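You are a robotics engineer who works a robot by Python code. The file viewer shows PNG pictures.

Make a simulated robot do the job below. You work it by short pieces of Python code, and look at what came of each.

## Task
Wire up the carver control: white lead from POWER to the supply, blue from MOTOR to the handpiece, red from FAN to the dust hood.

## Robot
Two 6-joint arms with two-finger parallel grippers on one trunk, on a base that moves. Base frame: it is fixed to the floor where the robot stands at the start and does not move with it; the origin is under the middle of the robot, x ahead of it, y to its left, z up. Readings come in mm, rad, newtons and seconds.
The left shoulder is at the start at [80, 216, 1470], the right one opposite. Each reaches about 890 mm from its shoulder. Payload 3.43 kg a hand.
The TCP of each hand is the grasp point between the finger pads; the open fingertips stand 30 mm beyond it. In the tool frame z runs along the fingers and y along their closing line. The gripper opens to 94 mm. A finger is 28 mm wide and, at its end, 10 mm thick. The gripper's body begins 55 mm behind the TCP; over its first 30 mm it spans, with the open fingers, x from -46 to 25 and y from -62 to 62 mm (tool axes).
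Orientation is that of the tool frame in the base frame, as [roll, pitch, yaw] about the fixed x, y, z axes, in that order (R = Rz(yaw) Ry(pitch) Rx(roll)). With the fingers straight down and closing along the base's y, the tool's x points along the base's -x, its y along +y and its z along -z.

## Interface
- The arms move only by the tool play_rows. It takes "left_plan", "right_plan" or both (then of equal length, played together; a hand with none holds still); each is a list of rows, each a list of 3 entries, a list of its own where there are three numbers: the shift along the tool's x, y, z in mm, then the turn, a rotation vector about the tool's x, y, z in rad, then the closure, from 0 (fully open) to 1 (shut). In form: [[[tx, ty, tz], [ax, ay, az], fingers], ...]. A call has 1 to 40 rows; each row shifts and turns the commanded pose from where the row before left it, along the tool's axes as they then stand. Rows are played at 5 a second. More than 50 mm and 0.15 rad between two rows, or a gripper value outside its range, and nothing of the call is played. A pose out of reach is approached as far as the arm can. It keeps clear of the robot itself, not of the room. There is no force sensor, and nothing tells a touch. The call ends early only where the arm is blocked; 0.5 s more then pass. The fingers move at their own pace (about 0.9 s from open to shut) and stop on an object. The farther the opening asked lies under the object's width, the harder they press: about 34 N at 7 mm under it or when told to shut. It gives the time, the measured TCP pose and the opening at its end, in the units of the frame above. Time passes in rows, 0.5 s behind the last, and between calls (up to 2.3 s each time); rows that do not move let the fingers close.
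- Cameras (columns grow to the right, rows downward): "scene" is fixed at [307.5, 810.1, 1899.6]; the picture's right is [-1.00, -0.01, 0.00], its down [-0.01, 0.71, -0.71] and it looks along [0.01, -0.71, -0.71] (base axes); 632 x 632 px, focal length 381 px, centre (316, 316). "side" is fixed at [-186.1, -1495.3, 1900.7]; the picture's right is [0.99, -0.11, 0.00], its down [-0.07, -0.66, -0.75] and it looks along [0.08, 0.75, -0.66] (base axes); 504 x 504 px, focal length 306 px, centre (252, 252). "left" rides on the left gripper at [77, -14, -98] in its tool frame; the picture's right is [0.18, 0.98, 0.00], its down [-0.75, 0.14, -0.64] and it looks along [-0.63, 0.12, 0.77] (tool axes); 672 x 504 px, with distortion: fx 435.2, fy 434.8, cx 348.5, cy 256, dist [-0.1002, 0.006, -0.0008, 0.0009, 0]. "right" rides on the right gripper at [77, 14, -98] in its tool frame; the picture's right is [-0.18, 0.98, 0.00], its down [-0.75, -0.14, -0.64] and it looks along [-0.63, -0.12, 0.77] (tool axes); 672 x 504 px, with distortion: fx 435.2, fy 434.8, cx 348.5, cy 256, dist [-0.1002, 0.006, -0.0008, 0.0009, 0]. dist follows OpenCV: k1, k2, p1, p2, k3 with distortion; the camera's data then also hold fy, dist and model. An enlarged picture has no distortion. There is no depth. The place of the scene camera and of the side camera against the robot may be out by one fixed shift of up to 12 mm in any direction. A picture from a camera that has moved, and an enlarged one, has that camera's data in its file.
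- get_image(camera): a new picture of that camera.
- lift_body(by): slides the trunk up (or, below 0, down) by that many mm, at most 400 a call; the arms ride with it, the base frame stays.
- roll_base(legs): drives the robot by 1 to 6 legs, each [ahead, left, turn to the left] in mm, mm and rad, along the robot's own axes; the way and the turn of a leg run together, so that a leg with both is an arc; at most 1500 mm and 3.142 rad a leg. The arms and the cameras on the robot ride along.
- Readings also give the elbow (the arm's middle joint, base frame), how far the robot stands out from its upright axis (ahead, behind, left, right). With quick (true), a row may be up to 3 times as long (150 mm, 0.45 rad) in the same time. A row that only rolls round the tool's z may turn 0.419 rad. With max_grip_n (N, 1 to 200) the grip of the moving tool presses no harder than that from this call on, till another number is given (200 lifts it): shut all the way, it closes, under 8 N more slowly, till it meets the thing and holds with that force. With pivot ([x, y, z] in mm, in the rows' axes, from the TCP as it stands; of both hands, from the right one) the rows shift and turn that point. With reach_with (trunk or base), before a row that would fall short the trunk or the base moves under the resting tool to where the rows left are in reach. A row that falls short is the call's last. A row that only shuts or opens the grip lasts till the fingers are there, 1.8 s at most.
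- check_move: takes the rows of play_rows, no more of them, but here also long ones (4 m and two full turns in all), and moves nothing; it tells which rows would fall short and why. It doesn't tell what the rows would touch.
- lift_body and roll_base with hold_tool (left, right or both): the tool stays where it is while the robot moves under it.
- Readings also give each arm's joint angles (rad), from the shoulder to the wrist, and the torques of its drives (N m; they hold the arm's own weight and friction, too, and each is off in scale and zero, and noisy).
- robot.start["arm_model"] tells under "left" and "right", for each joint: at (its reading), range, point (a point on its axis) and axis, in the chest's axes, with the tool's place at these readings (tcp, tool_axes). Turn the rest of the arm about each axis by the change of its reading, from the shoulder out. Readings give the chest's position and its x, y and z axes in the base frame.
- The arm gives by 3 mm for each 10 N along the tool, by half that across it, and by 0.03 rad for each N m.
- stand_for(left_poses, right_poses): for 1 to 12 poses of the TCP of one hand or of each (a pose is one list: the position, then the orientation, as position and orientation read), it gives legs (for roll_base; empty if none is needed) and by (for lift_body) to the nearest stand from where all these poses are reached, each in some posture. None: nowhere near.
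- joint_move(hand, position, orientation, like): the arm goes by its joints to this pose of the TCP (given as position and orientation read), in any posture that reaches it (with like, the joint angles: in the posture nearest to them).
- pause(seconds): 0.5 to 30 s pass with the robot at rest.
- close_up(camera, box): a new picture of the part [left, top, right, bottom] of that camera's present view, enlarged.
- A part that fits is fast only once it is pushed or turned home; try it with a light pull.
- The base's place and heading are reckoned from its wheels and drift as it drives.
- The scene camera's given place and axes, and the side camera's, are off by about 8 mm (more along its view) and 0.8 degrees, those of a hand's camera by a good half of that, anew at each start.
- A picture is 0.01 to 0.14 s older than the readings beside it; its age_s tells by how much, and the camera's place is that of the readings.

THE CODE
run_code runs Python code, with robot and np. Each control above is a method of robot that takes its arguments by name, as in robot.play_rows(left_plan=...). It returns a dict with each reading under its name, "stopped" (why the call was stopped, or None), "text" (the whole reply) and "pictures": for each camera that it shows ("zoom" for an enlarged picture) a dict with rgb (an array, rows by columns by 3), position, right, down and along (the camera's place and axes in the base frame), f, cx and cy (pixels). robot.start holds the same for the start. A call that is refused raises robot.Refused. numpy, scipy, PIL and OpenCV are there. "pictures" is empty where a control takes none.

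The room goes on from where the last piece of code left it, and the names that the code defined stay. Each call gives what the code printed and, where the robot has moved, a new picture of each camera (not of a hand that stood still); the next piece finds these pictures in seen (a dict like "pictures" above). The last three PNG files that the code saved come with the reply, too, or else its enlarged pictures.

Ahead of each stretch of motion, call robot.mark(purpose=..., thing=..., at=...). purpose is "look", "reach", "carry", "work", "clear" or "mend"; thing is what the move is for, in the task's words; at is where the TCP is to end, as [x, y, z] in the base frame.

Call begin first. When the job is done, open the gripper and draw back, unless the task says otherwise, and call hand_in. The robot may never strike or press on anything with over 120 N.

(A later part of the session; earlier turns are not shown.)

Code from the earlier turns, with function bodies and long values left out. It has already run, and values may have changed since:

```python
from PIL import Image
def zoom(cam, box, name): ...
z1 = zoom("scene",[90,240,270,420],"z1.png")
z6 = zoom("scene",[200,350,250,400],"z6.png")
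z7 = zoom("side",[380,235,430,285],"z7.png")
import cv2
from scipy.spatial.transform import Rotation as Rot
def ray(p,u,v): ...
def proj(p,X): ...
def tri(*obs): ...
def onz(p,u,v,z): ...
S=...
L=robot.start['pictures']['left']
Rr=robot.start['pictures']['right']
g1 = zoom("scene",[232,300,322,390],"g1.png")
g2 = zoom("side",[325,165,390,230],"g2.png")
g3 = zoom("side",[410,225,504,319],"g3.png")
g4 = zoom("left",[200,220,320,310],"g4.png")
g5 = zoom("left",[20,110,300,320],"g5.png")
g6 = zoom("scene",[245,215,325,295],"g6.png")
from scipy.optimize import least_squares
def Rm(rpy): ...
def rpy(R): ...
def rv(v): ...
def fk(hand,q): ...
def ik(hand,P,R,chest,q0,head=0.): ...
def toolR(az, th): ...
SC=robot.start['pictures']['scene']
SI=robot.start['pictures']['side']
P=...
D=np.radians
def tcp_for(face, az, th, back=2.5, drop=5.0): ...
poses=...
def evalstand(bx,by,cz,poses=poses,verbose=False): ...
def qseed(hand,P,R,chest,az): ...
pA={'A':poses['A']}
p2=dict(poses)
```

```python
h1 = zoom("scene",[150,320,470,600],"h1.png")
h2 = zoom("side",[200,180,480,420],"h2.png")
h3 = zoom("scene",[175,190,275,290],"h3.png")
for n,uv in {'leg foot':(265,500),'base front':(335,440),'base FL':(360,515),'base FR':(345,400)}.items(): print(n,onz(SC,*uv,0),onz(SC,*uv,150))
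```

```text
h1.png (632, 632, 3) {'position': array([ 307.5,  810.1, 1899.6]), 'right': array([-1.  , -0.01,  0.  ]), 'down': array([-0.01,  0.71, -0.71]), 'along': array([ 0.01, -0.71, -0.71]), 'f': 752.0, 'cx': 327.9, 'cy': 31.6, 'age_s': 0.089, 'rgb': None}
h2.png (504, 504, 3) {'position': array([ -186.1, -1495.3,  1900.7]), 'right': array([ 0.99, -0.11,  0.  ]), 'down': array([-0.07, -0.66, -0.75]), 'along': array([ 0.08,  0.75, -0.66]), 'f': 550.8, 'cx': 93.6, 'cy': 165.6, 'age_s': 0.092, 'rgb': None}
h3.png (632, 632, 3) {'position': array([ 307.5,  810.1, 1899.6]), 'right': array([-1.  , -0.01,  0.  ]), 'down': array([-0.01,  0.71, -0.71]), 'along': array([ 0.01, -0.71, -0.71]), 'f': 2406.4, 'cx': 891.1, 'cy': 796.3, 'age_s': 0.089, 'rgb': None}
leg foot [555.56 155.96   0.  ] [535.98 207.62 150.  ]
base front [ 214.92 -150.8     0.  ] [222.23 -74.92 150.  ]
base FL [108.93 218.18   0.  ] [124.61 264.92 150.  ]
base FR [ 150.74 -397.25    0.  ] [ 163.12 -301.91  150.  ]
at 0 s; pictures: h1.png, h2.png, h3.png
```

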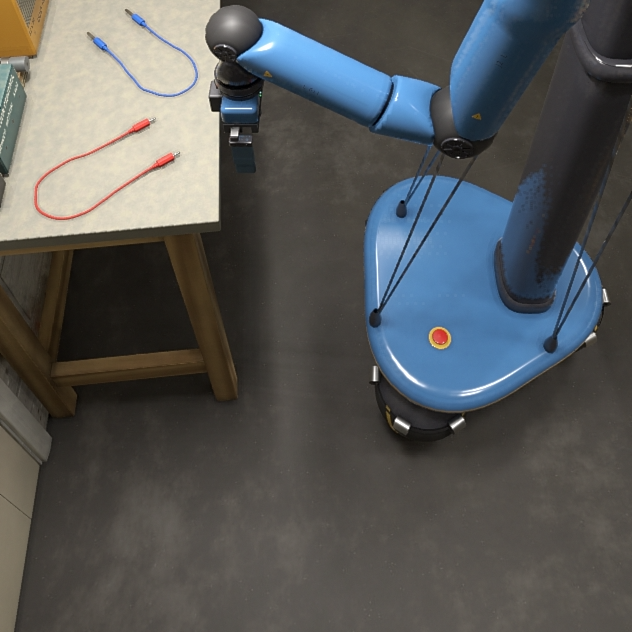

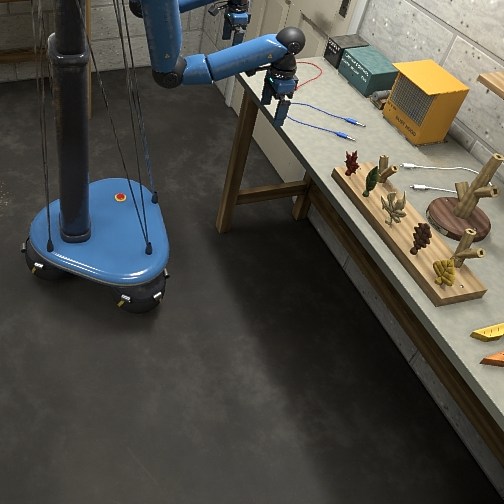

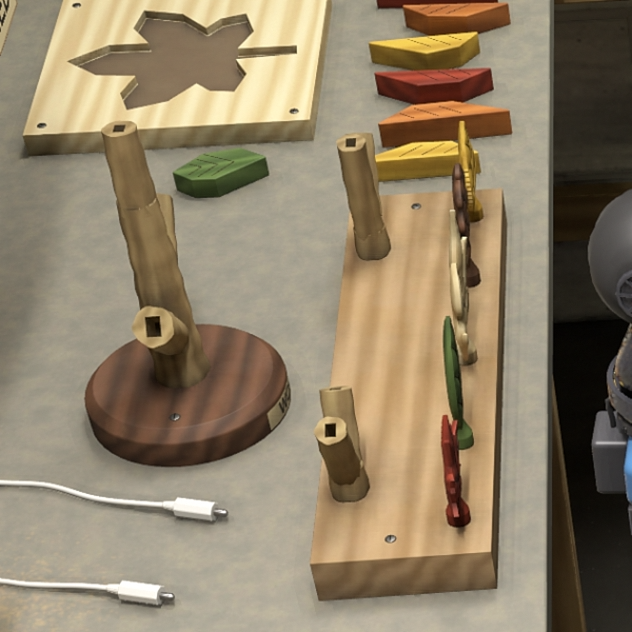

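```python
print('foot',onz(h1,237,399,0),onz(h1,217,400,0),onz(h2,217,231,0),onz(h2,226,234,0))
print('rod FL',tri((h1,375,318),(h2,155,200)),'rod FR',tri((h1,401,210),(h2,149,250)))
print('estop',tri((h1,440,337),(h2,120,197)))
for z in (200,230,260): print(z,onz(h1,365,290,z),onz(h2,168,245,z))
print('work top',tri((h3,119,128),(g3,358,118)),'branch',tri((h3,153,326),(g3,250,196)))
print('twig1',tri((h3,331,430),(z7,337,118)),'twig2',tri((h3,338,388),(z7,394,184)))
print('red leaf base',tri((h3,458,515),(z7,134,212)),'green tip',tri((h3,447,317),(z7,299,174)))
print('rack screw',tri((h3,391,538),(z7,199,187)),tri((h3,391,538),(Rr,214,390)))
```

```text
foot [531.08 164.97   0.  ] [578.78 167.67   0.  ] [557.88 139.99   0.  ] [593.87 117.77   0.  ]
rod FL (array([223.45,  88.61, 288.13]), [13.3, 13.3]) rod FR (array([ 150.14, -177.7 ,  295.12]), [12.36, 12.36])
estop (array([ 83.7 , 127.64, 282.81]), [12.65, 12.65])
200 [226.57 -15.38 200.  ] [263.46 -84.66 200.  ]
230 [228.   -0.8 230. ] [ 255.53 -109.54  230.  ]
260 [229.43  13.77 260.  ] [ 247.6  -134.42  260.  ]
work top (array([ 837.52, -634.05, 1077.97]), [3.11, 3.11]) branch (array([ 833.77, -589.28,  953.21]), [5.22, 5.22])
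twig1 (array([ 690.62, -470.43,  953.67]), [5.74, 5.74]) twig2 (array([ 693.95, -517.52,  953.27]), [5.53, 5.53])
red leaf base (array([ 614.4 , -459.92,  891.83]), [6.28, 6.28]) green tip (array([ 620.  , -545.57,  990.96]), [5.62, 5.62])
rack screw (array([ 657.52, -441.34,  887.3 ]), [6.76, 6.76]) (array([ 643.75, -410.96,  905.41]), [1.66, 1.66])
at 0 s; pictures: none, as the robot has not moved
```

```python
h4 = zoom("scene",[105,160,195,250],"h4.png")
h5 = zoom("side",[450,170,504,224],"h5.png")
h6 = zoom("side",[315,135,375,195],"h6.png")
```

```text
h4.png (632, 632, 3) {'position': array([ 307.5,  810.1, 1899.6]), 'right': array([-1.  , -0.01,  0.  ]), 'down': array([-0.01,  0.71, -0.71]), 'along': array([ 0.01, -0.71, -0.71]), 'f': 2673.8, 'cx': 1481.7, 'cy': 1095.5, 'age_s': 0.089, 'rgb': None}
h5.png (504, 504, 3) {'position': array([ -186.1, -1495.3,  1900.7]), 'right': array([ 0.99, -0.11,  0.  ]), 'down': array([-0.07, -0.66, -0.75]), 'along': array([ 0.08,  0.75, -0.66]), 'f': 2856.0, 'cx': -1848.0, 'cy': 765.3, 'age_s': 0.092, 'rgb': None}
h6.png (504, 504, 3) {'position': array([ -186.1, -1495.3,  1900.7]), 'right': array([ 0.99, -0.11,  0.  ]), 'down': array([-0.07, -0.66, -0.75]), 'along': array([ 0.08,  0.75, -0.66]), 'f': 2570.4, 'cx': -529.2, 'cy': 982.8, 'age_s': 0.092, 'rgb': None}
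at 0 s; pictures: h4.png, h5.png, h6.png
```

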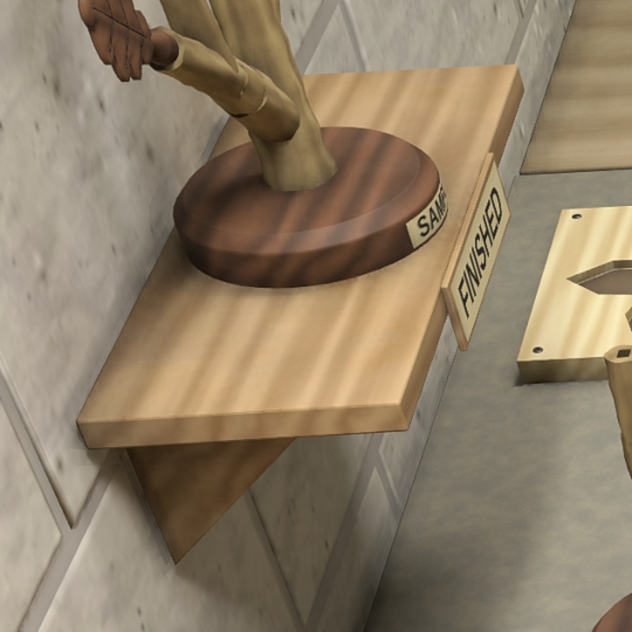

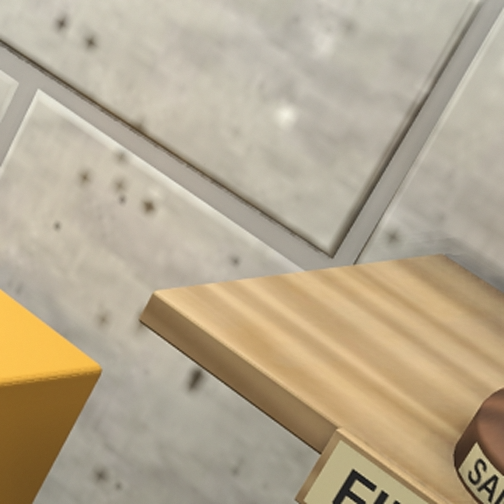

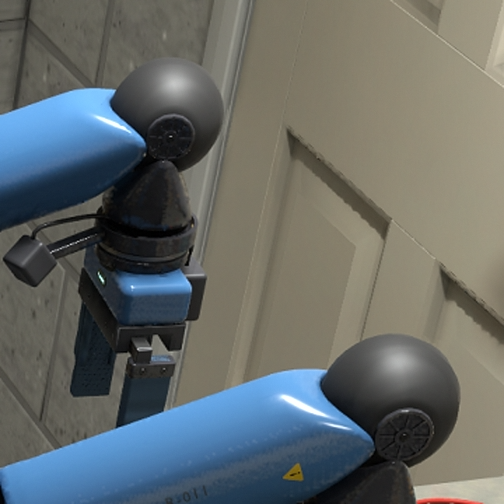

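```python
def norm_xy(p,u,v):
    if p.get('dist') is not None:
        K=np.array([[p['f'],0,p['cx']],[0,p.get('fy',p['f']),p['cy']],[0,0,1.]])
        return cv2.undistortPointsIter(np.array([[[u,v]]],float),K,np.array(p['dist'],float),None,None,(3,50,1e-9))[0,0]
    return np.array([(u-p['cx'])/p['f'],(v-p['cy'])/p.get('fy',p['f'])])
def camR(p):
    M=np.stack([p['right'],p['down'],p['along']],1);U,_,V=np.linalg.svd(M);return U@V
def which(p):
    if np.linalg.norm(p['position']-SC['position'])<1: return 'scene'
    if np.linalg.norm(p['position']-SI['position'])<1: return 'side'
    return p['cam']
L['cam']='left';Rr['cam']='right';g4['cam']='left';g5['cam']='left'
st=robot.start
pts0={k:list(v) for k,v in S.items()}
for k in ('hood top front R','hood top back R','ctl top front L','ctl top front R','sup top front L','sup top front R'): pts0[k]=list(P[k])
pts0['red2tip']=[(z6,521,342),(g4,206,162)]
pts0['corner']=[(z1,600,604),(L,437,175)]
pts0['blue2rear'].append((Rr,447,354))
pts0['screw']=[(h3,391,538),(z7,199,187),(Rr,214,390)]
pts0['worktop']=[(h3,119,128),(g3,358,118)]
pts0['wscrew']=[(h3,176,417),(g3,206,246)]
pts0['twig1']=[(h3,331,430),(z7,337,118)]
pts0['shelfF']=[(h4,401,403),(h5,156,292)]
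pts0['shelfB']=[(h4,77,423),(h5,444,255)]
names=list(pts0);X0=np.array([tri(*pts0[k])[0] for k in names])
cams=['scene','side','left','right']
TP={h:(np.array(st[h+'_position']),Rm(st[h+'_orientation'])) for h in ('left','right')}
AX={'left':np.array([0.2182,0.9759,0]),'right':np.array([0.1309,0.9914,0])}
def res_obs(p,u,v,X,C,sig):
    c=C[which(p)];R0=camR(p);R=R0@rv(c[3:]);o=p['position']+R0@c[:3]
    d=R.T@(X-o);return (d[:2]/d[2]-norm_xy(p,u,v))*p['f']/sig
def f0(x):
    C={c:x[6*i:6*i+6] for i,c in enumerate(cams)};sh=x[24:27];d=x[27];s=x[28:31];X=x[31:].reshape(-1,3);r=[]
    for k,Xi in zip(names,X):
        for p,u,v in pts0[k]: r.append(res_obs(p,u,v,Xi,C,1.5))
    W={h:TP[h][0]-205*TP[h][1][:,2] for h in TP}
    for p,u,v,h,sg in [(g1,223.5,192.5,'left',1),(g6,254.5,174.5,'right',1),(h6,171,136,'left',-1),(h6,403.5,436,'right',-1),(g1,256.5,120.5,'left',0),(g6,271.5,119,'right',0),(h6,167.5,114,'left',0),(h6,391.5,402,'right',0)]:
        r.append(res_obs(p,u,v,W[h]+sg*d*AX[h],C,2))
    for p,u,v,h,a,b in [(g1,262,513,'left',-1,1),(g1,302,513,'left',1,1),(g6,272,509,'right',-1,1),(g6,306,509,'right',1,1),(g2,246,412,'right',1,-1),(g2,270,410,'right',-1,-1),(h6,141,371,'left',1,-1),(h6,164,370,'left',-1,-1)]:
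        r.append(res_obs(p,u,v,TP[h][0]+TP[h][1]@(s*[a,b,1]),C,1.5))
    for c,p in (('scene',SC),('side',SI)):
        r.append((C[c][:3]-camR(p).T@sh)/[4,4,7]);r.append(C[c][3:]/D(.5))
    for c in ('left','right'): r.append(C[c][:3]/[2.5,2.5,4]);r.append(C[c][3:]/D(.3))
    r.append(sh/6)
    return np.concatenate(r)
s0=least_squares(f0,np.r_[np.zeros(27),42,8,70,-35,X0.ravel()],x_scale='jac',loss='soft_l1')
x=s0.x;print(s0.cost,len(s0.fun),x[24:31])
CAL={c:x[6*i:6*i+6].copy() for i,c in enumerate(cams)}
for c in cams: print(c,CAL[c][:3],np.degrees(CAL[c][3:]))
cov=np.linalg.inv(s0.jac.T@s0.jac);sd=np.sqrt(np.diag(cov))
X1=dict(zip(names,x[31:].reshape(-1,3)))
for k,s_ in zip(names,sd[31:].reshape(-1,3)): print(k,X1[k],s_)
```

```text
13.128358492322066 175 [ -1.5    1.93  -2.51  37.17   7.71  60.46 -48.21]
scene [0.91 3.09 1.49] [-0.31 -0.44  0.23]
side [-3.11  0.7   7.67] [ 0.27 -0.24 -0.31]
left [-1.94  2.61 -0.17] [-0.15 -0.14 -0.02]
right [-1.56 -1.74  5.84] [ 0.19 -0.12  0.08]
supply [838.53 178.07 892.15] [2.42 1.47 2.6 ]
power [847.9   91.38 892.54] [2.39 1.42 2.53]
motor [853.59  37.41 892.95] [2.37 1.39 2.5 ]
fan [859.64 -17.28 892.43] [2.36 1.38 2.49]
hand [867.84 -93.19 892.83] [2.36 1.4  2.5 ]
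hood [ 876.52 -172.28  892.51] [2.36 1.41 2.51]
blue1tip [ 793.05 -205.    858.7 ] [2.12 1.39 2.45]
blue2tip [ 731.7  -269.99  858.97] [1.9  1.35 2.34]
blue1rear [ 743.83 -159.59  858.43] [1.95 1.35 2.35]
blue2rear [ 683.15 -224.98  858.93] [1.73 1.29 2.22]
w1tip [ 802.35 -392.09  859.77] [2.25 2.   2.81]
w2tip [ 785.17 -480.31  859.63] [2.22 2.05 2.83]
w1rear [ 849.43 -402.03  859.22] [2.51 2.32 3.03]
w2rear [ 831.57 -489.92  858.51] [2.39 2.07 2.93]
hood top front R [ 857.53 -314.65 1045.27] [2.31 2.16 2.5 ]
hood top back R [ 987.26 -299.44 1044.4 ] [2.83 2.29 2.84]
ctl top front L [847.51 117.76 942.7 ] [2.33 1.39 2.39]
ctl top front R [863.84 -44.97 945.5 ] [2.31 1.44 2.36]
sup top front L [834.11 219.03 942.07] [2.36 1.44 2.45]
sup top front R [844.77 137.84 941.57] [2.37 1.43 2.45]
red2tip [570.36  76.35 861.33] [1.95 3.62 5.43]
corner [492.01 200.66 852.75] [1.7  2.77 5.1 ]
screw [ 659.57 -421.43  886.41] [1.7  1.33 2.19]
worktop [ 839.51 -613.23 1076.25] [2.19 2.02 2.33]
wscrew [ 833.31 -558.58  882.82] [2.42 1.89 2.82]
twig1 [ 692.43 -450.03  952.43] [1.67 1.36 2.03]
shelfF [ 885.77 -407.64 1166.81] [1.9  1.54 1.93]
shelfB [1047.56 -389.07 1166.69] [2.5  1.73 2.39]
at 0 s; pictures: none, as the robot has not moved
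```

```python
from scipy.interpolate import CubicSpline, PchipInterpolator
last=dict(st)
def upd(r):
    global last
    last={**last,**r}
    if r.get('stopped'): print('STOPPED',r['stopped'])
    return r
def pose(h): return np.array(last[h+'_position'],float),Rm(last[h+'_orientation'])
def azth(R,near=0):
    y=R[:,1];az=np.arctan2(-y[0],y[1]);f=np.array([np.cos(az),np.sin(az),0])
    az=np.degrees(az);az+=360*np.round((near-az)/360)
    return az,np.degrees(np.arctan2(R[:,2]@f,-R[2,2])),np.degrees(np.arcsin(y[2]))
def TR(az,th,ro=0):
    f=np.array([np.cos(D(az)),np.sin(D(az)),0]);return rv(f*D(ro))@toolR(D(az),D(th))
GR={'left':0.,'right':0.};AZ={'left':0.,'right':0.}
def plan(h,wps,n=None,vmax=42.,wmax=.135,start=None,ramp=3):
    # wps: [x,y,z,az,th,closure]; smooth path from the present pose
    p0,R0=start if start is not None else pose(h);a,t,ro=azth(R0,AZ[h])
    W=np.array([list(p0)+[a,t,GR[h],ro]]+[list(w)+[0]*(7-len(w)) for w in wps],float)
    d=np.maximum(np.linalg.norm(np.diff(W[:,:3],axis=0),axis=1)/vmax,D(np.linalg.norm(np.diff(W[:,3:5],axis=0),axis=1))/wmax)+1e-3
    s=np.r_[0,np.cumsum(d)];F=PchipInterpolator(s,W) if len(W)>2 else (lambda u:W[0]+np.outer(u/s[-1],W[1]-W[0]))
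    u=np.linspace(0,s[-1],600);Q=F(u)
    dd=np.maximum(np.linalg.norm(np.diff(Q[:,:3],axis=0),axis=1)/vmax,D(np.linalg.norm(np.diff(Q[:,3:5],axis=0),axis=1))/wmax)+1e-9
    c=np.r_[0,np.cumsum(dd)]
    def prof(n):
        i=np.arange(n)+.5;return np.minimum(1,np.minimum(i,n-i)/ramp)
    if n is None:
        n=1
        while prof(n).sum()<c[-1]: n+=1
    v=prof(n);Q=F(np.interp(np.cumsum(v)/v.sum()*c[-1],c,u))
    PS=[(q[:3],TR(q[3],q[4],q[6]),float(np.clip(q[5],0,1))) for q in Q]
    rows=[];p,R=p0,R0
    for p1,R1,g in PS:
        rows.append([(R.T@(p1-p)).round(3).tolist(),Rot.from_matrix(R.T@R1).as_rotvec().round(5).tolist(),round(g,3)]);p,R=p1,R1
    return dict(h=h,rows=rows,poses=PS,az=W[-1,3],g=PS[-1][2])
def play(*pls,**kw):
    a={pl['h']+'_plan':pl['rows'] for pl in pls}
    r=upd(robot.play_rows(**a,**kw))
    for pl in pls:
        h=pl['h'];GR[h]=pl['g'];AZ[h]=pl['az'];p,R=pose(h)
        print(h,'t',r['clock'],'at',p,np.round(azth(R,AZ[h]),2),'err',p-pl['poses'][-1][0],'w',r[h+'_gripper_width'],'q',r[h+'_joint angles'],'chest',r['chest position'])
    return r
# obstacles: (corner, yaw, size)
YB=D(5.8)
def box(c,size,yaw=YB): return (np.array(c,float),rv([0,0,yaw]),np.array(size,float))
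OB={'hood':box((896,-310,852),(105,166,193)),'roof':box((857.5,-315,1038),(45,170,9)),'ctl':box((864,-45,852),(120,164,93)),
'sup':box((845,137,852),(110,83,91)),'hp':box((869,-108,852),(140,30,54)),'shelf':box((884+35,-408-350,1147),(165,352,22)),
'rack':box((605,-850,852),(105,452,36),0),'twig':box((675,-515,852),(35,80,105),0),'leaves':box((600,-800,852),(35,395,140),0),
'work':box((815,-650,852),(50,95,228),0),'workbase':box((775,-675,852),(125,135,32),0),'table':box((490,-1400,800),(560,1600,52),0)}
def gpts(h,w):
    G=[]
    for s in (-1,1):
        for x in (-14,14):
            for z,t in ((30,10),(5,17),(-20,18),(-45,20)):
                G+=[(x,s*w/2,z,0),(x,s*(w/2+t),z,0)]
        for x in (-46,0,25):
            for z in (-55,-80,-105): G.append((x,s*(62 if x==0 and z==-55 and w>70 else 42),z,0));G.append((x,0,z,0))
    G+=[(0,0,-120,37),(0,0,-140,34),(0,0,-170,28),(0,0,-205,42),(86,14 if h=='right' else -14,-108,22)]
    return np.array(G,float)
def dist_box(X,b):
    l=(X-b[0])@b[1];q=np.abs(l-b[2]/2)-b[2]/2
    return np.linalg.norm(np.maximum(q,0),axis=1)+np.minimum(q.max(1),0)
def check(pl,shift=(0,0,0),chest=None,skip=()):
    h=pl['h'];q=np.array(last[h+'_joint angles']);ch=np.array(last['chest position']) if chest is None else np.array(chest,float)
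    best={};mm=(9,0);em=0
    for i,(p,R,g) in enumerate(pl['poses']):
        G=gpts(h,94*(1-g));q,e,m,J=ik(h,p,R,ch,q,last['robot x, y, heading'][2]);mm=min(mm,(m,i));em=max(em,e)
        X=np.r_[p+G[:,:3]@R.T,np.linspace(J[3],J[5],6)]+shift;rad=np.r_[G[:,3],[55,48,45,45,42,42]]
        for k,b in OB.items():
            if k in skip: continue
            d=(dist_box(X,b)-rad).min()
            if d<best.get(k,(1e9,))[0]: best[k]=(round(float(d),1),i)
    print(h,len(pl['rows']),'rows; joint margin',np.round(mm,2),'ik err',round(em,1),'q end',q,{k:v for k,v in best.items() if v[0]<50})
plR=plan('right',[[515,-185,1000,168,5,.3]])
n=len(plR['rows'])
plL=plan('left',[[445,352,1014,-65,35,0]],n=n)
check(plR);check(plL)
for f in (.3,.6,.8,1): 
    check(dict(plR,poses=plR['poses'][-1:]),shift=np.array([255,-205,0])*f)
print(robot.check_move(right_plan=plR['rows'],left_plan=plL['rows'])['text'])
```

```text
right 25 rows; joint margin [ 0.01 24.  ] ik err 0.0 q end [-0.06  0.3   0.    1.61  0.03 -1.99 -2.86] {}
left 25 rows; joint margin [0.03 0.  ] ik err 0.0 q end [ 0.66  0.14  0.    1.76  0.65 -1.96 -1.55] {}
right 25 rows; joint margin [0.01 0.  ] ik err 0.0 q end [-0.06  0.3   0.    1.61  0.03 -1.99 -2.86] {}
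right 25 rows; joint margin [0.01 0.  ] ik err 0.0 q end [-0.06  0.3   0.    1.61  0.03 -1.99 -2.86] {}
right 25 rows; joint margin [0.01 0.  ] ik err 0.0 q end [-0.06  0.3   0.    1.61  0.03 -1.99 -2.86] {'twig': (44.8, 0)}
right 25 rows; joint margin [0.01 0.  ] ik err 0.0 q end [-0.06  0.3   0.    1.61  0.03 -1.99 -2.86] {'shelf': (31.1, 0), 'twig': (38.3, 0)}
every row is in reach
at 0 s; pictures: scene, side
```

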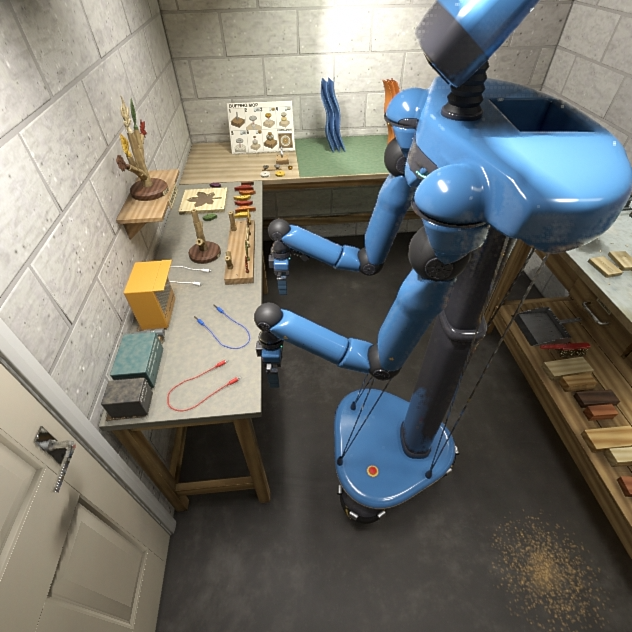

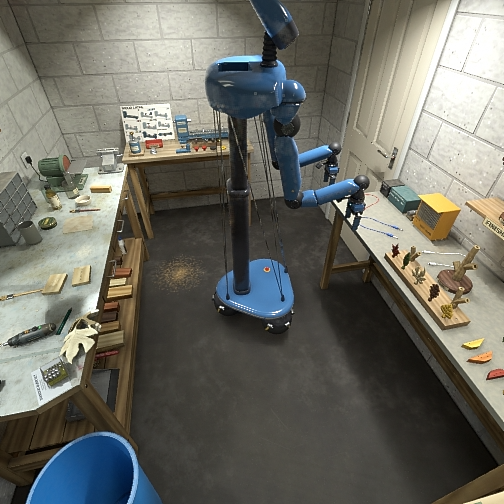

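```python
plR=plan('right',[[545,-190,965,168,5,.3]])
plL=plan('left',[[445,352,1014,-65,35,0]],n=len(plR['rows']))
check(plR)
for f in (.3,.5,.7,.85,1): check(dict(plR,poses=plR['poses'][-1:]),shift=np.array([255,-205,0])*f)
robot.mark(purpose='reach',thing='white lead, first plug',at=[800,-395,965])
r=play(plR,plL)
print(r['text'])
print(r['pictures'].keys())
```

```text
right 25 rows; joint margin [0.03 0.  ] ik err 0.0 q end [-0.05  0.37  0.    1.4   0.02 -1.85 -2.88] {}
right 25 rows; joint margin [0.12 0.  ] ik err 0.0 q end [-0.05  0.37  0.    1.4   0.02 -1.85 -2.88] {}
right 25 rows; joint margin [0.12 0.  ] ik err 0.0 q end [-0.05  0.37  0.    1.4   0.02 -1.85 -2.88] {}
right 25 rows; joint margin [0.12 0.  ] ik err 0.0 q end [-0.05  0.37  0.    1.4   0.02 -1.85 -2.88] {'roof': (48.4, 0)}
right 25 rows; joint margin [0.12 0.  ] ik err 0.0 q end [-0.05  0.37  0.    1.4   0.02 -1.85 -2.88] {'twig': (37.2, 0)}
right 25 rows; joint margin [0.12 0.  ] ik err 0.0 q end [-0.05  0.37  0.    1.4   0.02 -1.85 -2.88] {'roof': (48.8, 0), 'shelf': (24.6, 0)}
right t 5.8 at [ 545.9 -189.3  965.5] [168.09   5.1    0.09] err [0.9 0.7 0.5] w 66.1 q [-0.045, 0.37, 0.0, 1.396, 0.023, -1.854, -2.882] chest [-0.1, -0.1, 1469.0]
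left t 5.8 at [ 444.6  351.8 1015.2] [-64.92  35.07   0.12] err [-0.4 -0.2  1.2] w 94.0 q [0.656, 0.133, 0.0, 1.766, 0.651, -1.958, -1.553] chest [-0.1, -0.1, 1469.0]
clock: 5.8
left_position: [444.6, 351.8, 1015.2]
left_orientation: [3.139, 0.612, 2.007]
left_gripper_width: 94.0
left_joint angles: [0.656, 0.133, 0.0, 1.766, 0.651, -1.958, -1.553]
left_joint torques: [-0.13, 13.96, 0.41, 4.75, 0.57, 0.04, 0.08]
left_elbow: [147.8, 266.9, 1113.4]
right_position: [545.9, -189.3, 965.5]
right_orientation: [3.14, 0.089, -0.208]
right_gripper_width: 66.1
right_joint angles: [-0.045, 0.37, 0.0, 1.396, 0.023, -1.854, -2.882]
right_joint torques: [-0.02, 15.02, -0.35, 7.36, -0.04, -0.04, 0.06]
right_elbow: [246.4, -208.8, 1145.1]
left joints allow a turn about the tool's z of: [1.396, -4.538]
right joints allow a turn about the tool's z of: [5.76, 0.0]
trunk travel left (down, up): [-801.0, 39.0]
robot x, y, heading: [-1.2, 1.1, -0.0]
stands out: [656.0, 332.0, 522.0, 304.0]
chest position: [-0.1, -0.1, 1469.0]
chest axes: [[1.0, 0.0, -0.0002], [0.0, 1.0, 0.0], [0.0002, 0.0, 1.0]]
dict_keys([])
at 6 s; pictures: scene, right, left, side
```

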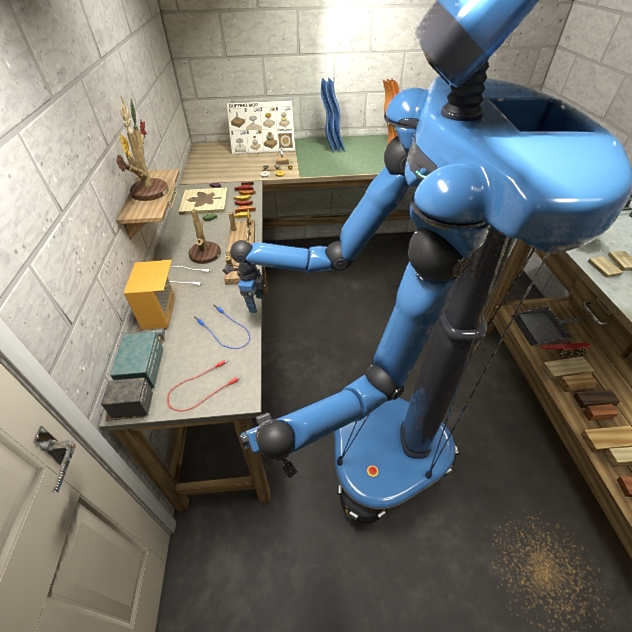

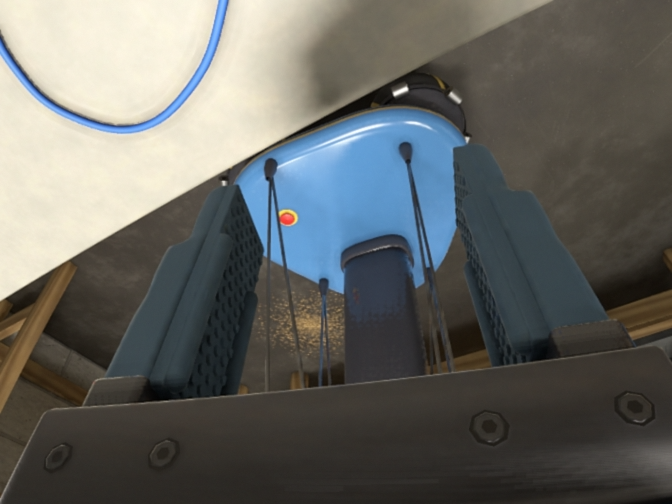

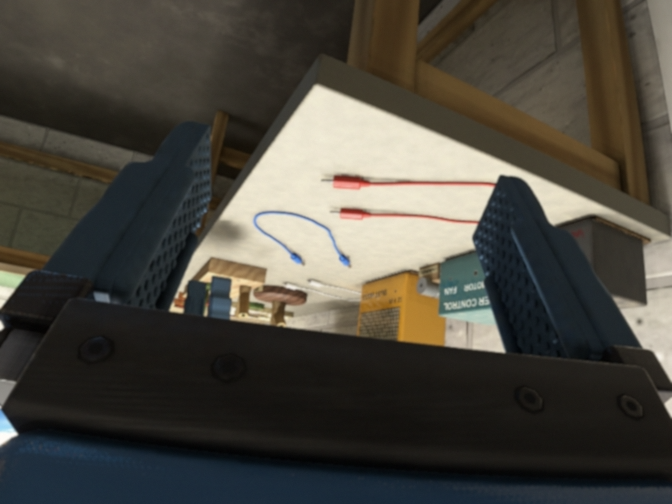

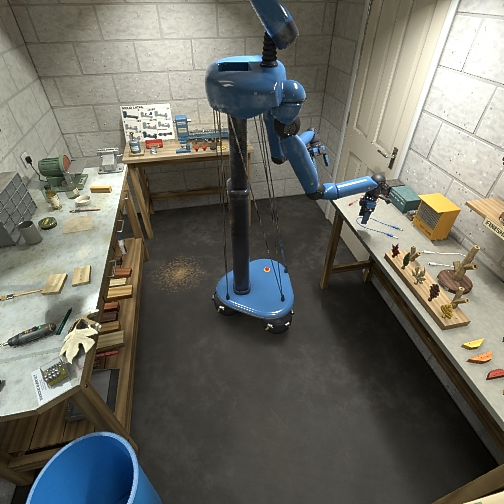

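```python
STAND=0;PIC={}
def snap(cam,box,name,save=True):
    r=robot.close_up(camera=cam,box=[int(round(b)) for b in box]) if box is not None else robot.get_image(camera=cam)
    p=dict(r['pictures']['zoom' if box is not None else cam]);p['cam']=cam;p['stand']=STAND;p['clock']=last['clock']
    if cam in ('left','right'): p['tool']=pose(cam);p['w']=last[cam+'_gripper_width']
    PIC[name]=p
    if save: Image.fromarray(p['rgb']).save(name+'.png')
    return p
a1=snap('left',[300,150,412,234],'a1')
a2=snap('left',[265,235,377,319],'a2')
a3=snap('left',[385,235,497,319],'a3')
R1=dict(seen['right']);L1=dict(seen['left']);R1['cam']='right';L1['cam']='left'
```

```text
at 6 s; pictures: a1.png, a2.png, a3.png
```

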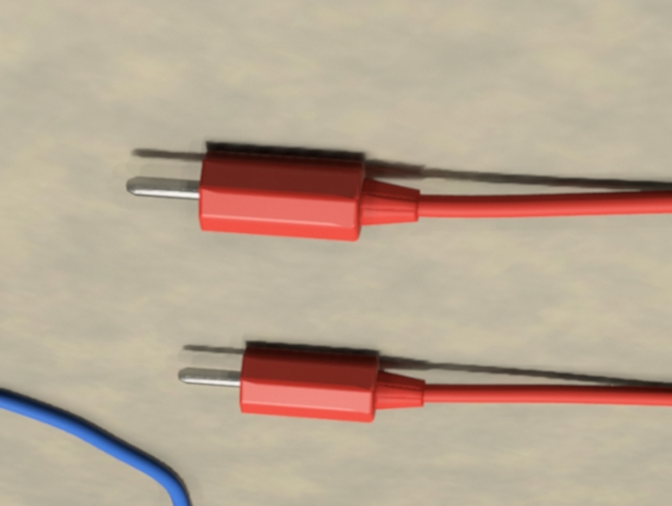

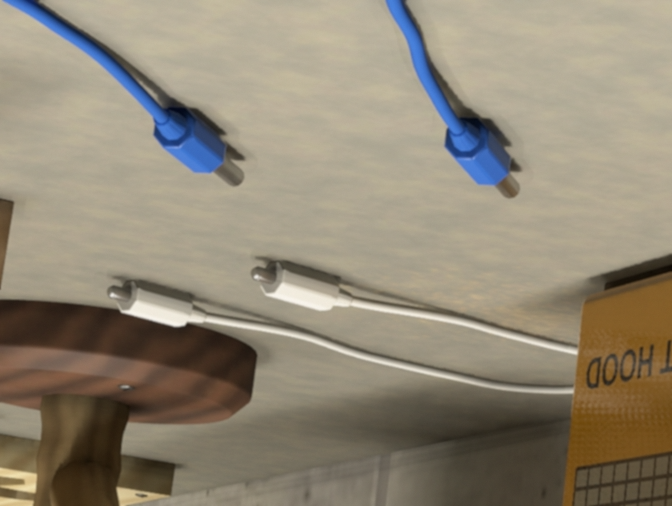

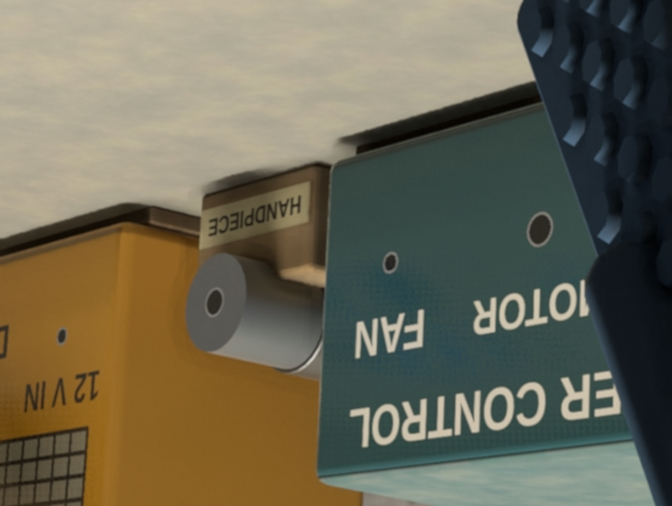

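```python
pts0['red2tip'].append((a1,127,185))
pts0['red1tip']=[(z6,365,124),(a1,179,376)]
pts0['red2rear']=[(z6,343,439),(g4,427,421),(a1,418,206)]
pts0['red1rear']=[(z6,191,213),(a1,424,393)]
pts0['w1tip'].append((a2,252,273));pts0['w2tip'].append((a2,109,291))
pts0['w1rear'].append((a2,350,301));pts0['w2rear'].append((a2,204,317))
pts0['blue1rear'].append((a2,458,129));pts0['blue2rear'].append((a2,163,119))
pts0['wscrew'].append((a2,125,386))
pts0['motor'].append((a3,540,230));pts0['fan'].append((a3,390.5,262.5));pts0['hand'].append((a3,214.5,302));pts0['hood'].append((a3,62,336))
names=list(pts0);X0=np.array([tri(*pts0[k])[0] for k in names])
s0=least_squares(f0,np.r_[np.zeros(27),42,8,70,-35,X0.ravel()],x_scale='jac',loss='soft_l1')
x=s0.x;print(s0.cost,len(s0.fun),x[24:31])
CAL={c:x[6*i:6*i+6].copy() for i,c in enumerate(cams)}
for c in cams: print(c,CAL[c][:3],np.degrees(CAL[c][3:]))
cov=np.linalg.inv(s0.jac.T@s0.jac);sd=np.sqrt(np.diag(cov))
X1=dict(zip(names,x[31:].reshape(-1,3)))
for k,s_ in zip(names,sd[31:].reshape(-1,3)): print(k,X1[k],s_)
```

```text
16.88654297492474 213 [ -2.29   1.38  -1.88  37.19   7.72  61.04 -48.36]
scene [ 2.04  1.8  -0.45] [-0.38 -0.49  0.22]
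side [-3.77  1.24  7.34] [ 0.27 -0.21 -0.34]
left [-2.15  1.17  2.04] [-0.02 -0.5   0.2 ]
right [-1.21 -1.7   6.16] [ 0.19 -0.09  0.07]
supply [839.38 178.9  891.8 ] [1.56 1.08 2.32]
power [848.77  92.13 892.21] [1.54 1.11 2.27]
motor [854.51  38.06 892.49] [1.5  0.95 2.06]
fan [860.5  -16.54 892.24] [1.51 0.98 2.07]
hand [868.8  -92.6  892.37] [1.52 1.06 2.1 ]
hood [ 877.36 -171.69  892.35] [1.53 1.12 2.14]
blue1tip [ 793.88 -204.46  858.26] [1.37 1.23 2.15]
blue2tip [ 732.46 -269.51  858.5 ] [1.24 1.23 2.03]
blue1rear [ 744.88 -158.66  858.41] [1.2 1.1 1.9]
blue2rear [ 684.02 -224.41  858.33] [1.02 1.12 1.8 ]
w1tip [ 803.12 -391.84  859.16] [1.45 1.66 2.2 ]
w2tip [ 786.11 -480.13  858.79] [1.44 1.8  2.24]
w1rear [ 850.26 -401.1   859.21] [1.65 1.84 2.32]
w2rear [ 832.33 -488.62  859.  ] [1.59 1.94 2.37]
hood top front R [ 858.31 -314.27 1045.14] [1.85 2.09 2.34]
hood top back R [ 988.23 -298.99 1044.31] [2.22 2.21 2.65]
ctl top front L [848.35 118.47 942.47] [1.54 1.12 2.17]
ctl top front R [864.69 -44.38 945.27] [1.56 1.27 2.15]
sup top front L [834.93 219.84 941.81] [1.55 1.06 2.22]
sup top front R [845.6  138.58 941.33] [1.57 1.15 2.23]
red2tip [571.78  73.69 856.43] [0.58 1.13 1.91]
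corner [492.92 199.24 848.7 ] [1.22 1.35 2.45]
screw [ 660.27 -421.1   885.95] [1.18 1.27 1.9 ]
worktop [ 840.35 -612.98 1075.98] [1.73 1.92 2.12]
wscrew [ 834.06 -558.88  881.39] [1.62 1.97 2.39]
twig1 [ 693.13 -449.72  952.05] [1.17 1.28 1.79]
shelfF [ 886.48 -407.35 1166.81] [1.44 1.42 1.73]
shelfB [1048.5  -388.68 1166.75] [1.86 1.56 2.1 ]
red1tip [625.08   3.02 857.73] [0.75 1.32 1.82]
red2rear [612.96 105.09 857.24] [0.68 1.09 1.81]
red1rear [666.93  32.84 857.09] [0.86 1.18 1.84]
at 6 s; pictures: none, as the robot has not moved
```

```python
robot.mark(purpose='reach',thing='white lead, first plug',at=[801,-394,965])
r=upd(robot.roll_base(legs=[[254,-205,0]]))
STAND=1
print(r['text'])
```

```text
clock: 8.9
left_position: [709.2, 141.8, 1015.1]
left_orientation: [3.137, 0.614, 2.0]
left_gripper_width: 94.0
left_joint angles: [0.658, 0.133, 0.0, 1.766, 0.651, -1.958, -1.555]
left_joint torques: [-0.06, 14.25, 0.36, 4.52, 0.62, 0.01, 0.06]
left_elbow: [410.4, 58.1, 1116.8]
right_position: [805.6, -401.2, 966.7]
right_orientation: [3.14, 0.088, -0.215]
right_gripper_width: 66.1
right_joint angles: [-0.044, 0.368, 0.0, 1.398, 0.023, -1.854, -2.883]
right_joint torques: [0.02, 14.39, -0.42, 7.28, -0.1, -0.07, 0.05]
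right_elbow: [506.2, -419.3, 1145.7]
trunk travel left (down, up): [-801.0, 39.0]
robot x, y, heading: [264.0, -202.5, -0.008]
stands out: [655.0, 368.0, 523.0, 334.0]
chest position: [261.1, -206.3, 1469.1]
chest axes: [[1.0, -0.0082, 0.0005], [0.0082, 1.0, -0.001], [-0.0005, 0.001, 1.0]]
at 9 s; pictures: scene, right, left, side
```

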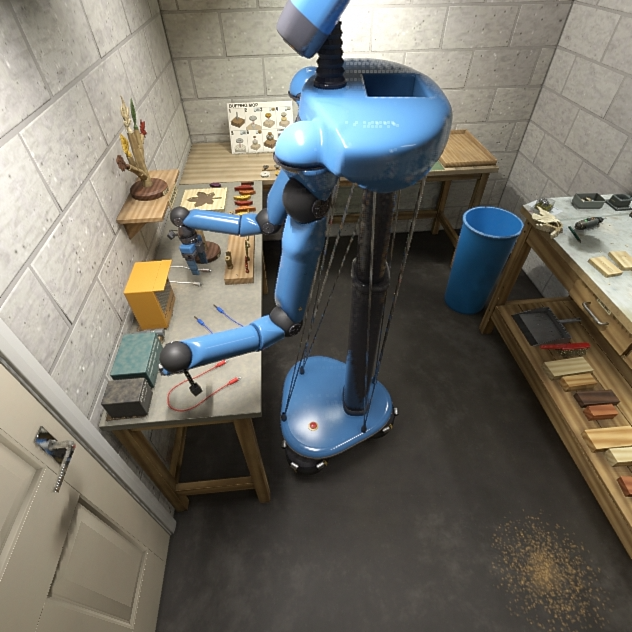

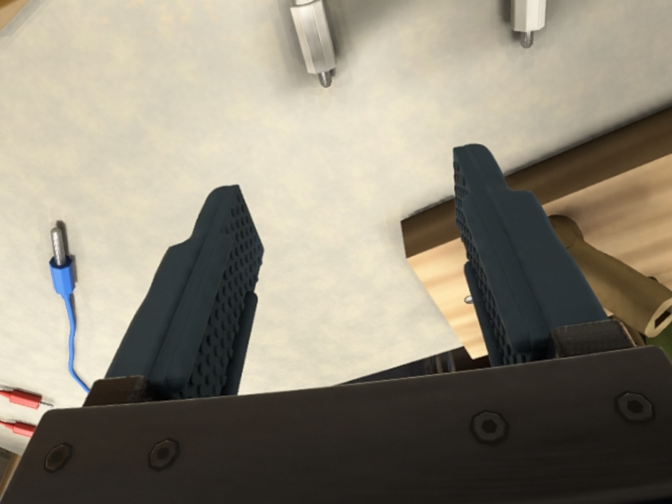

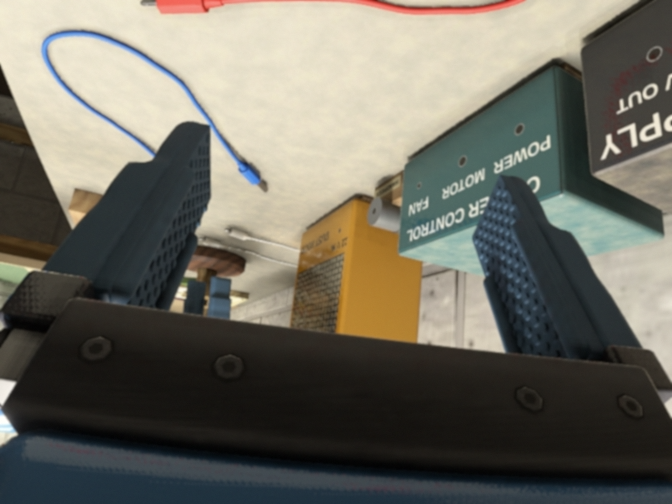

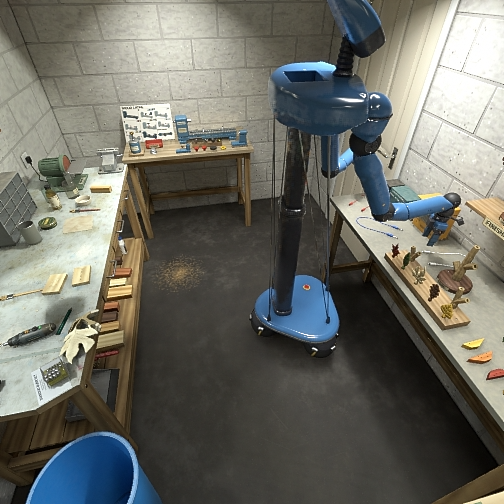

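```python
R2=dict(seen['right']);L2=dict(seen['left'])
for p,c in ((R2,'right'),(L2,'left')): p['cam']=c;p['stand']=1;p['tool']=pose(c);p['clock']=last['clock']
b1=snap('right',[260,2,372,98],'b1')
b2=snap('right',[470,2,582,86],'b2')
b3=snap('right',[10,210,130,310],'b3')
```

```text
at 9 s; pictures: b1.png, b2.png, b3.png
```

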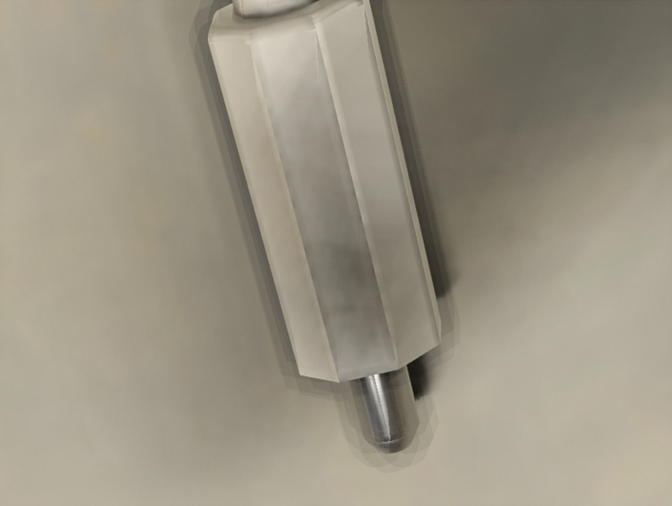

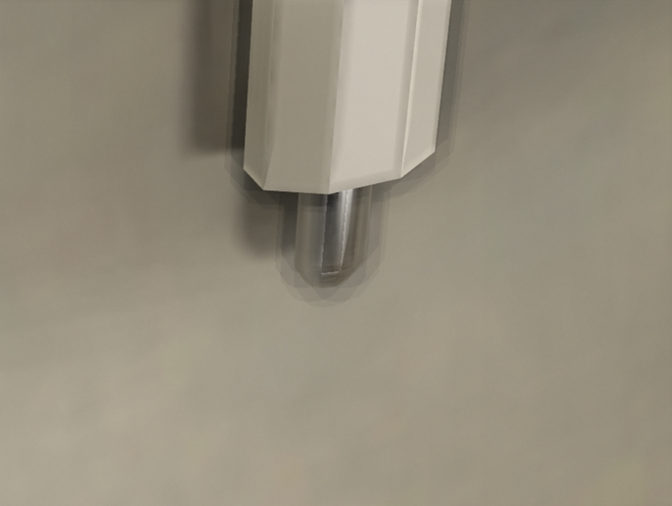

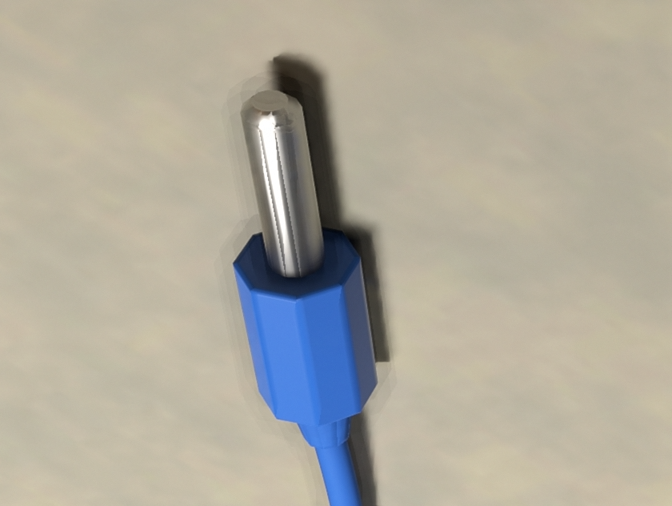

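```python
b4=snap('left',[445,105,557,189],'b4')
b5=snap('left',[330,165,442,249],'b5')
b6=snap('left',[200,160,312,244],'b6')
b7=snap('left',[590,20,670,90],'b7',save=False)
```

```text
at 9 s; pictures: b4.png, b5.png, b6.png
```

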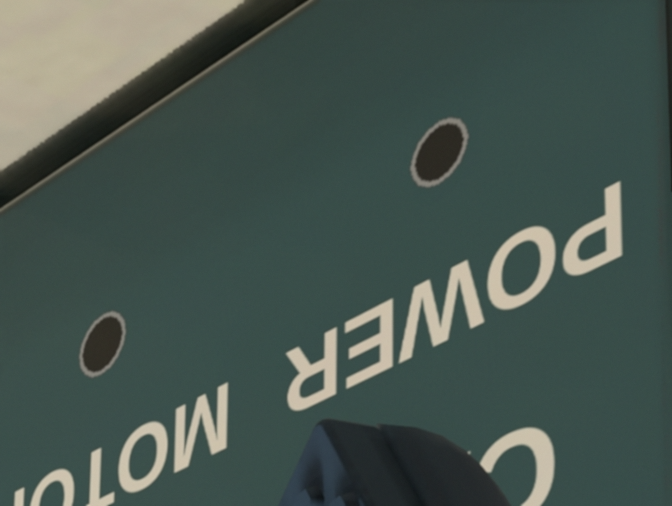

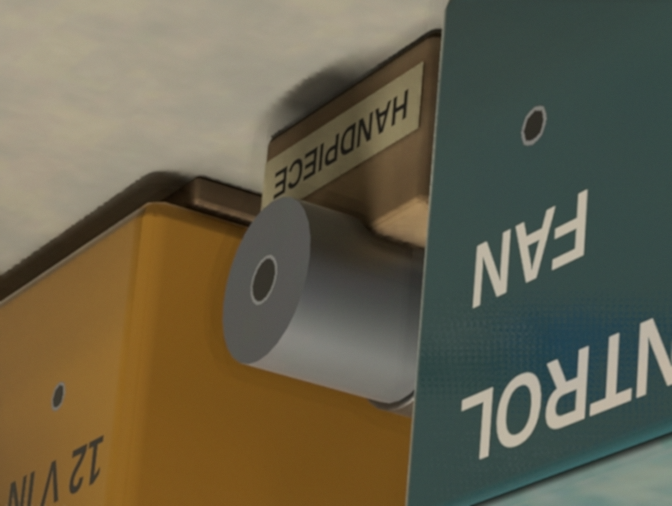

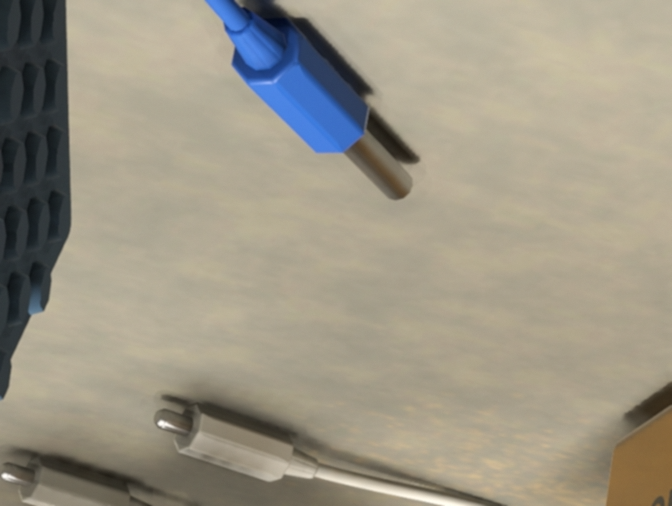

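```python
f1=snap('right',[185,175,297,287],'f1')
f2=snap('right',[420,135,532,247],'f2')
def bright(name,g=0.5):
    im=(255*(PIC[name]['rgb']/255.)**g).astype(np.uint8);Image.fromarray(im).save(name+'.png')
bright('f1');bright('f2')
def cproj(p,X,C=None):
    c=(C or CAL)[which(p)];R0=camR(p);R=R0@rv(c[3:]);o=p['position']+R0@c[:3]
    q=dict(p,position=o,right=R[:,0],down=R[:,1],along=R[:,2]);return proj(q,X)
tp,tR=pose('right')
for p,s in ((f1,1),(f2,-1)):
    for sg in (1,-1): print(sg,cproj(p,np.array([tp+tR@[xx,sg*33.05,30] for xx in (14,-14)])))
Image.fromarray(b7['rgb']).save('b7.png')
```

```text
1 [[1281.63 -148.03]
 [1295.8   188.7 ]]
-1 [[349.53  15.83]
 [468.27 316.65]]
1 [[223.84  35.68]
 [237.9  369.65]]
-1 [[-700.62  198.19]
 [-582.85  496.55]]
at 9 s; pictures: f1.png, f2.png, b7.png
```

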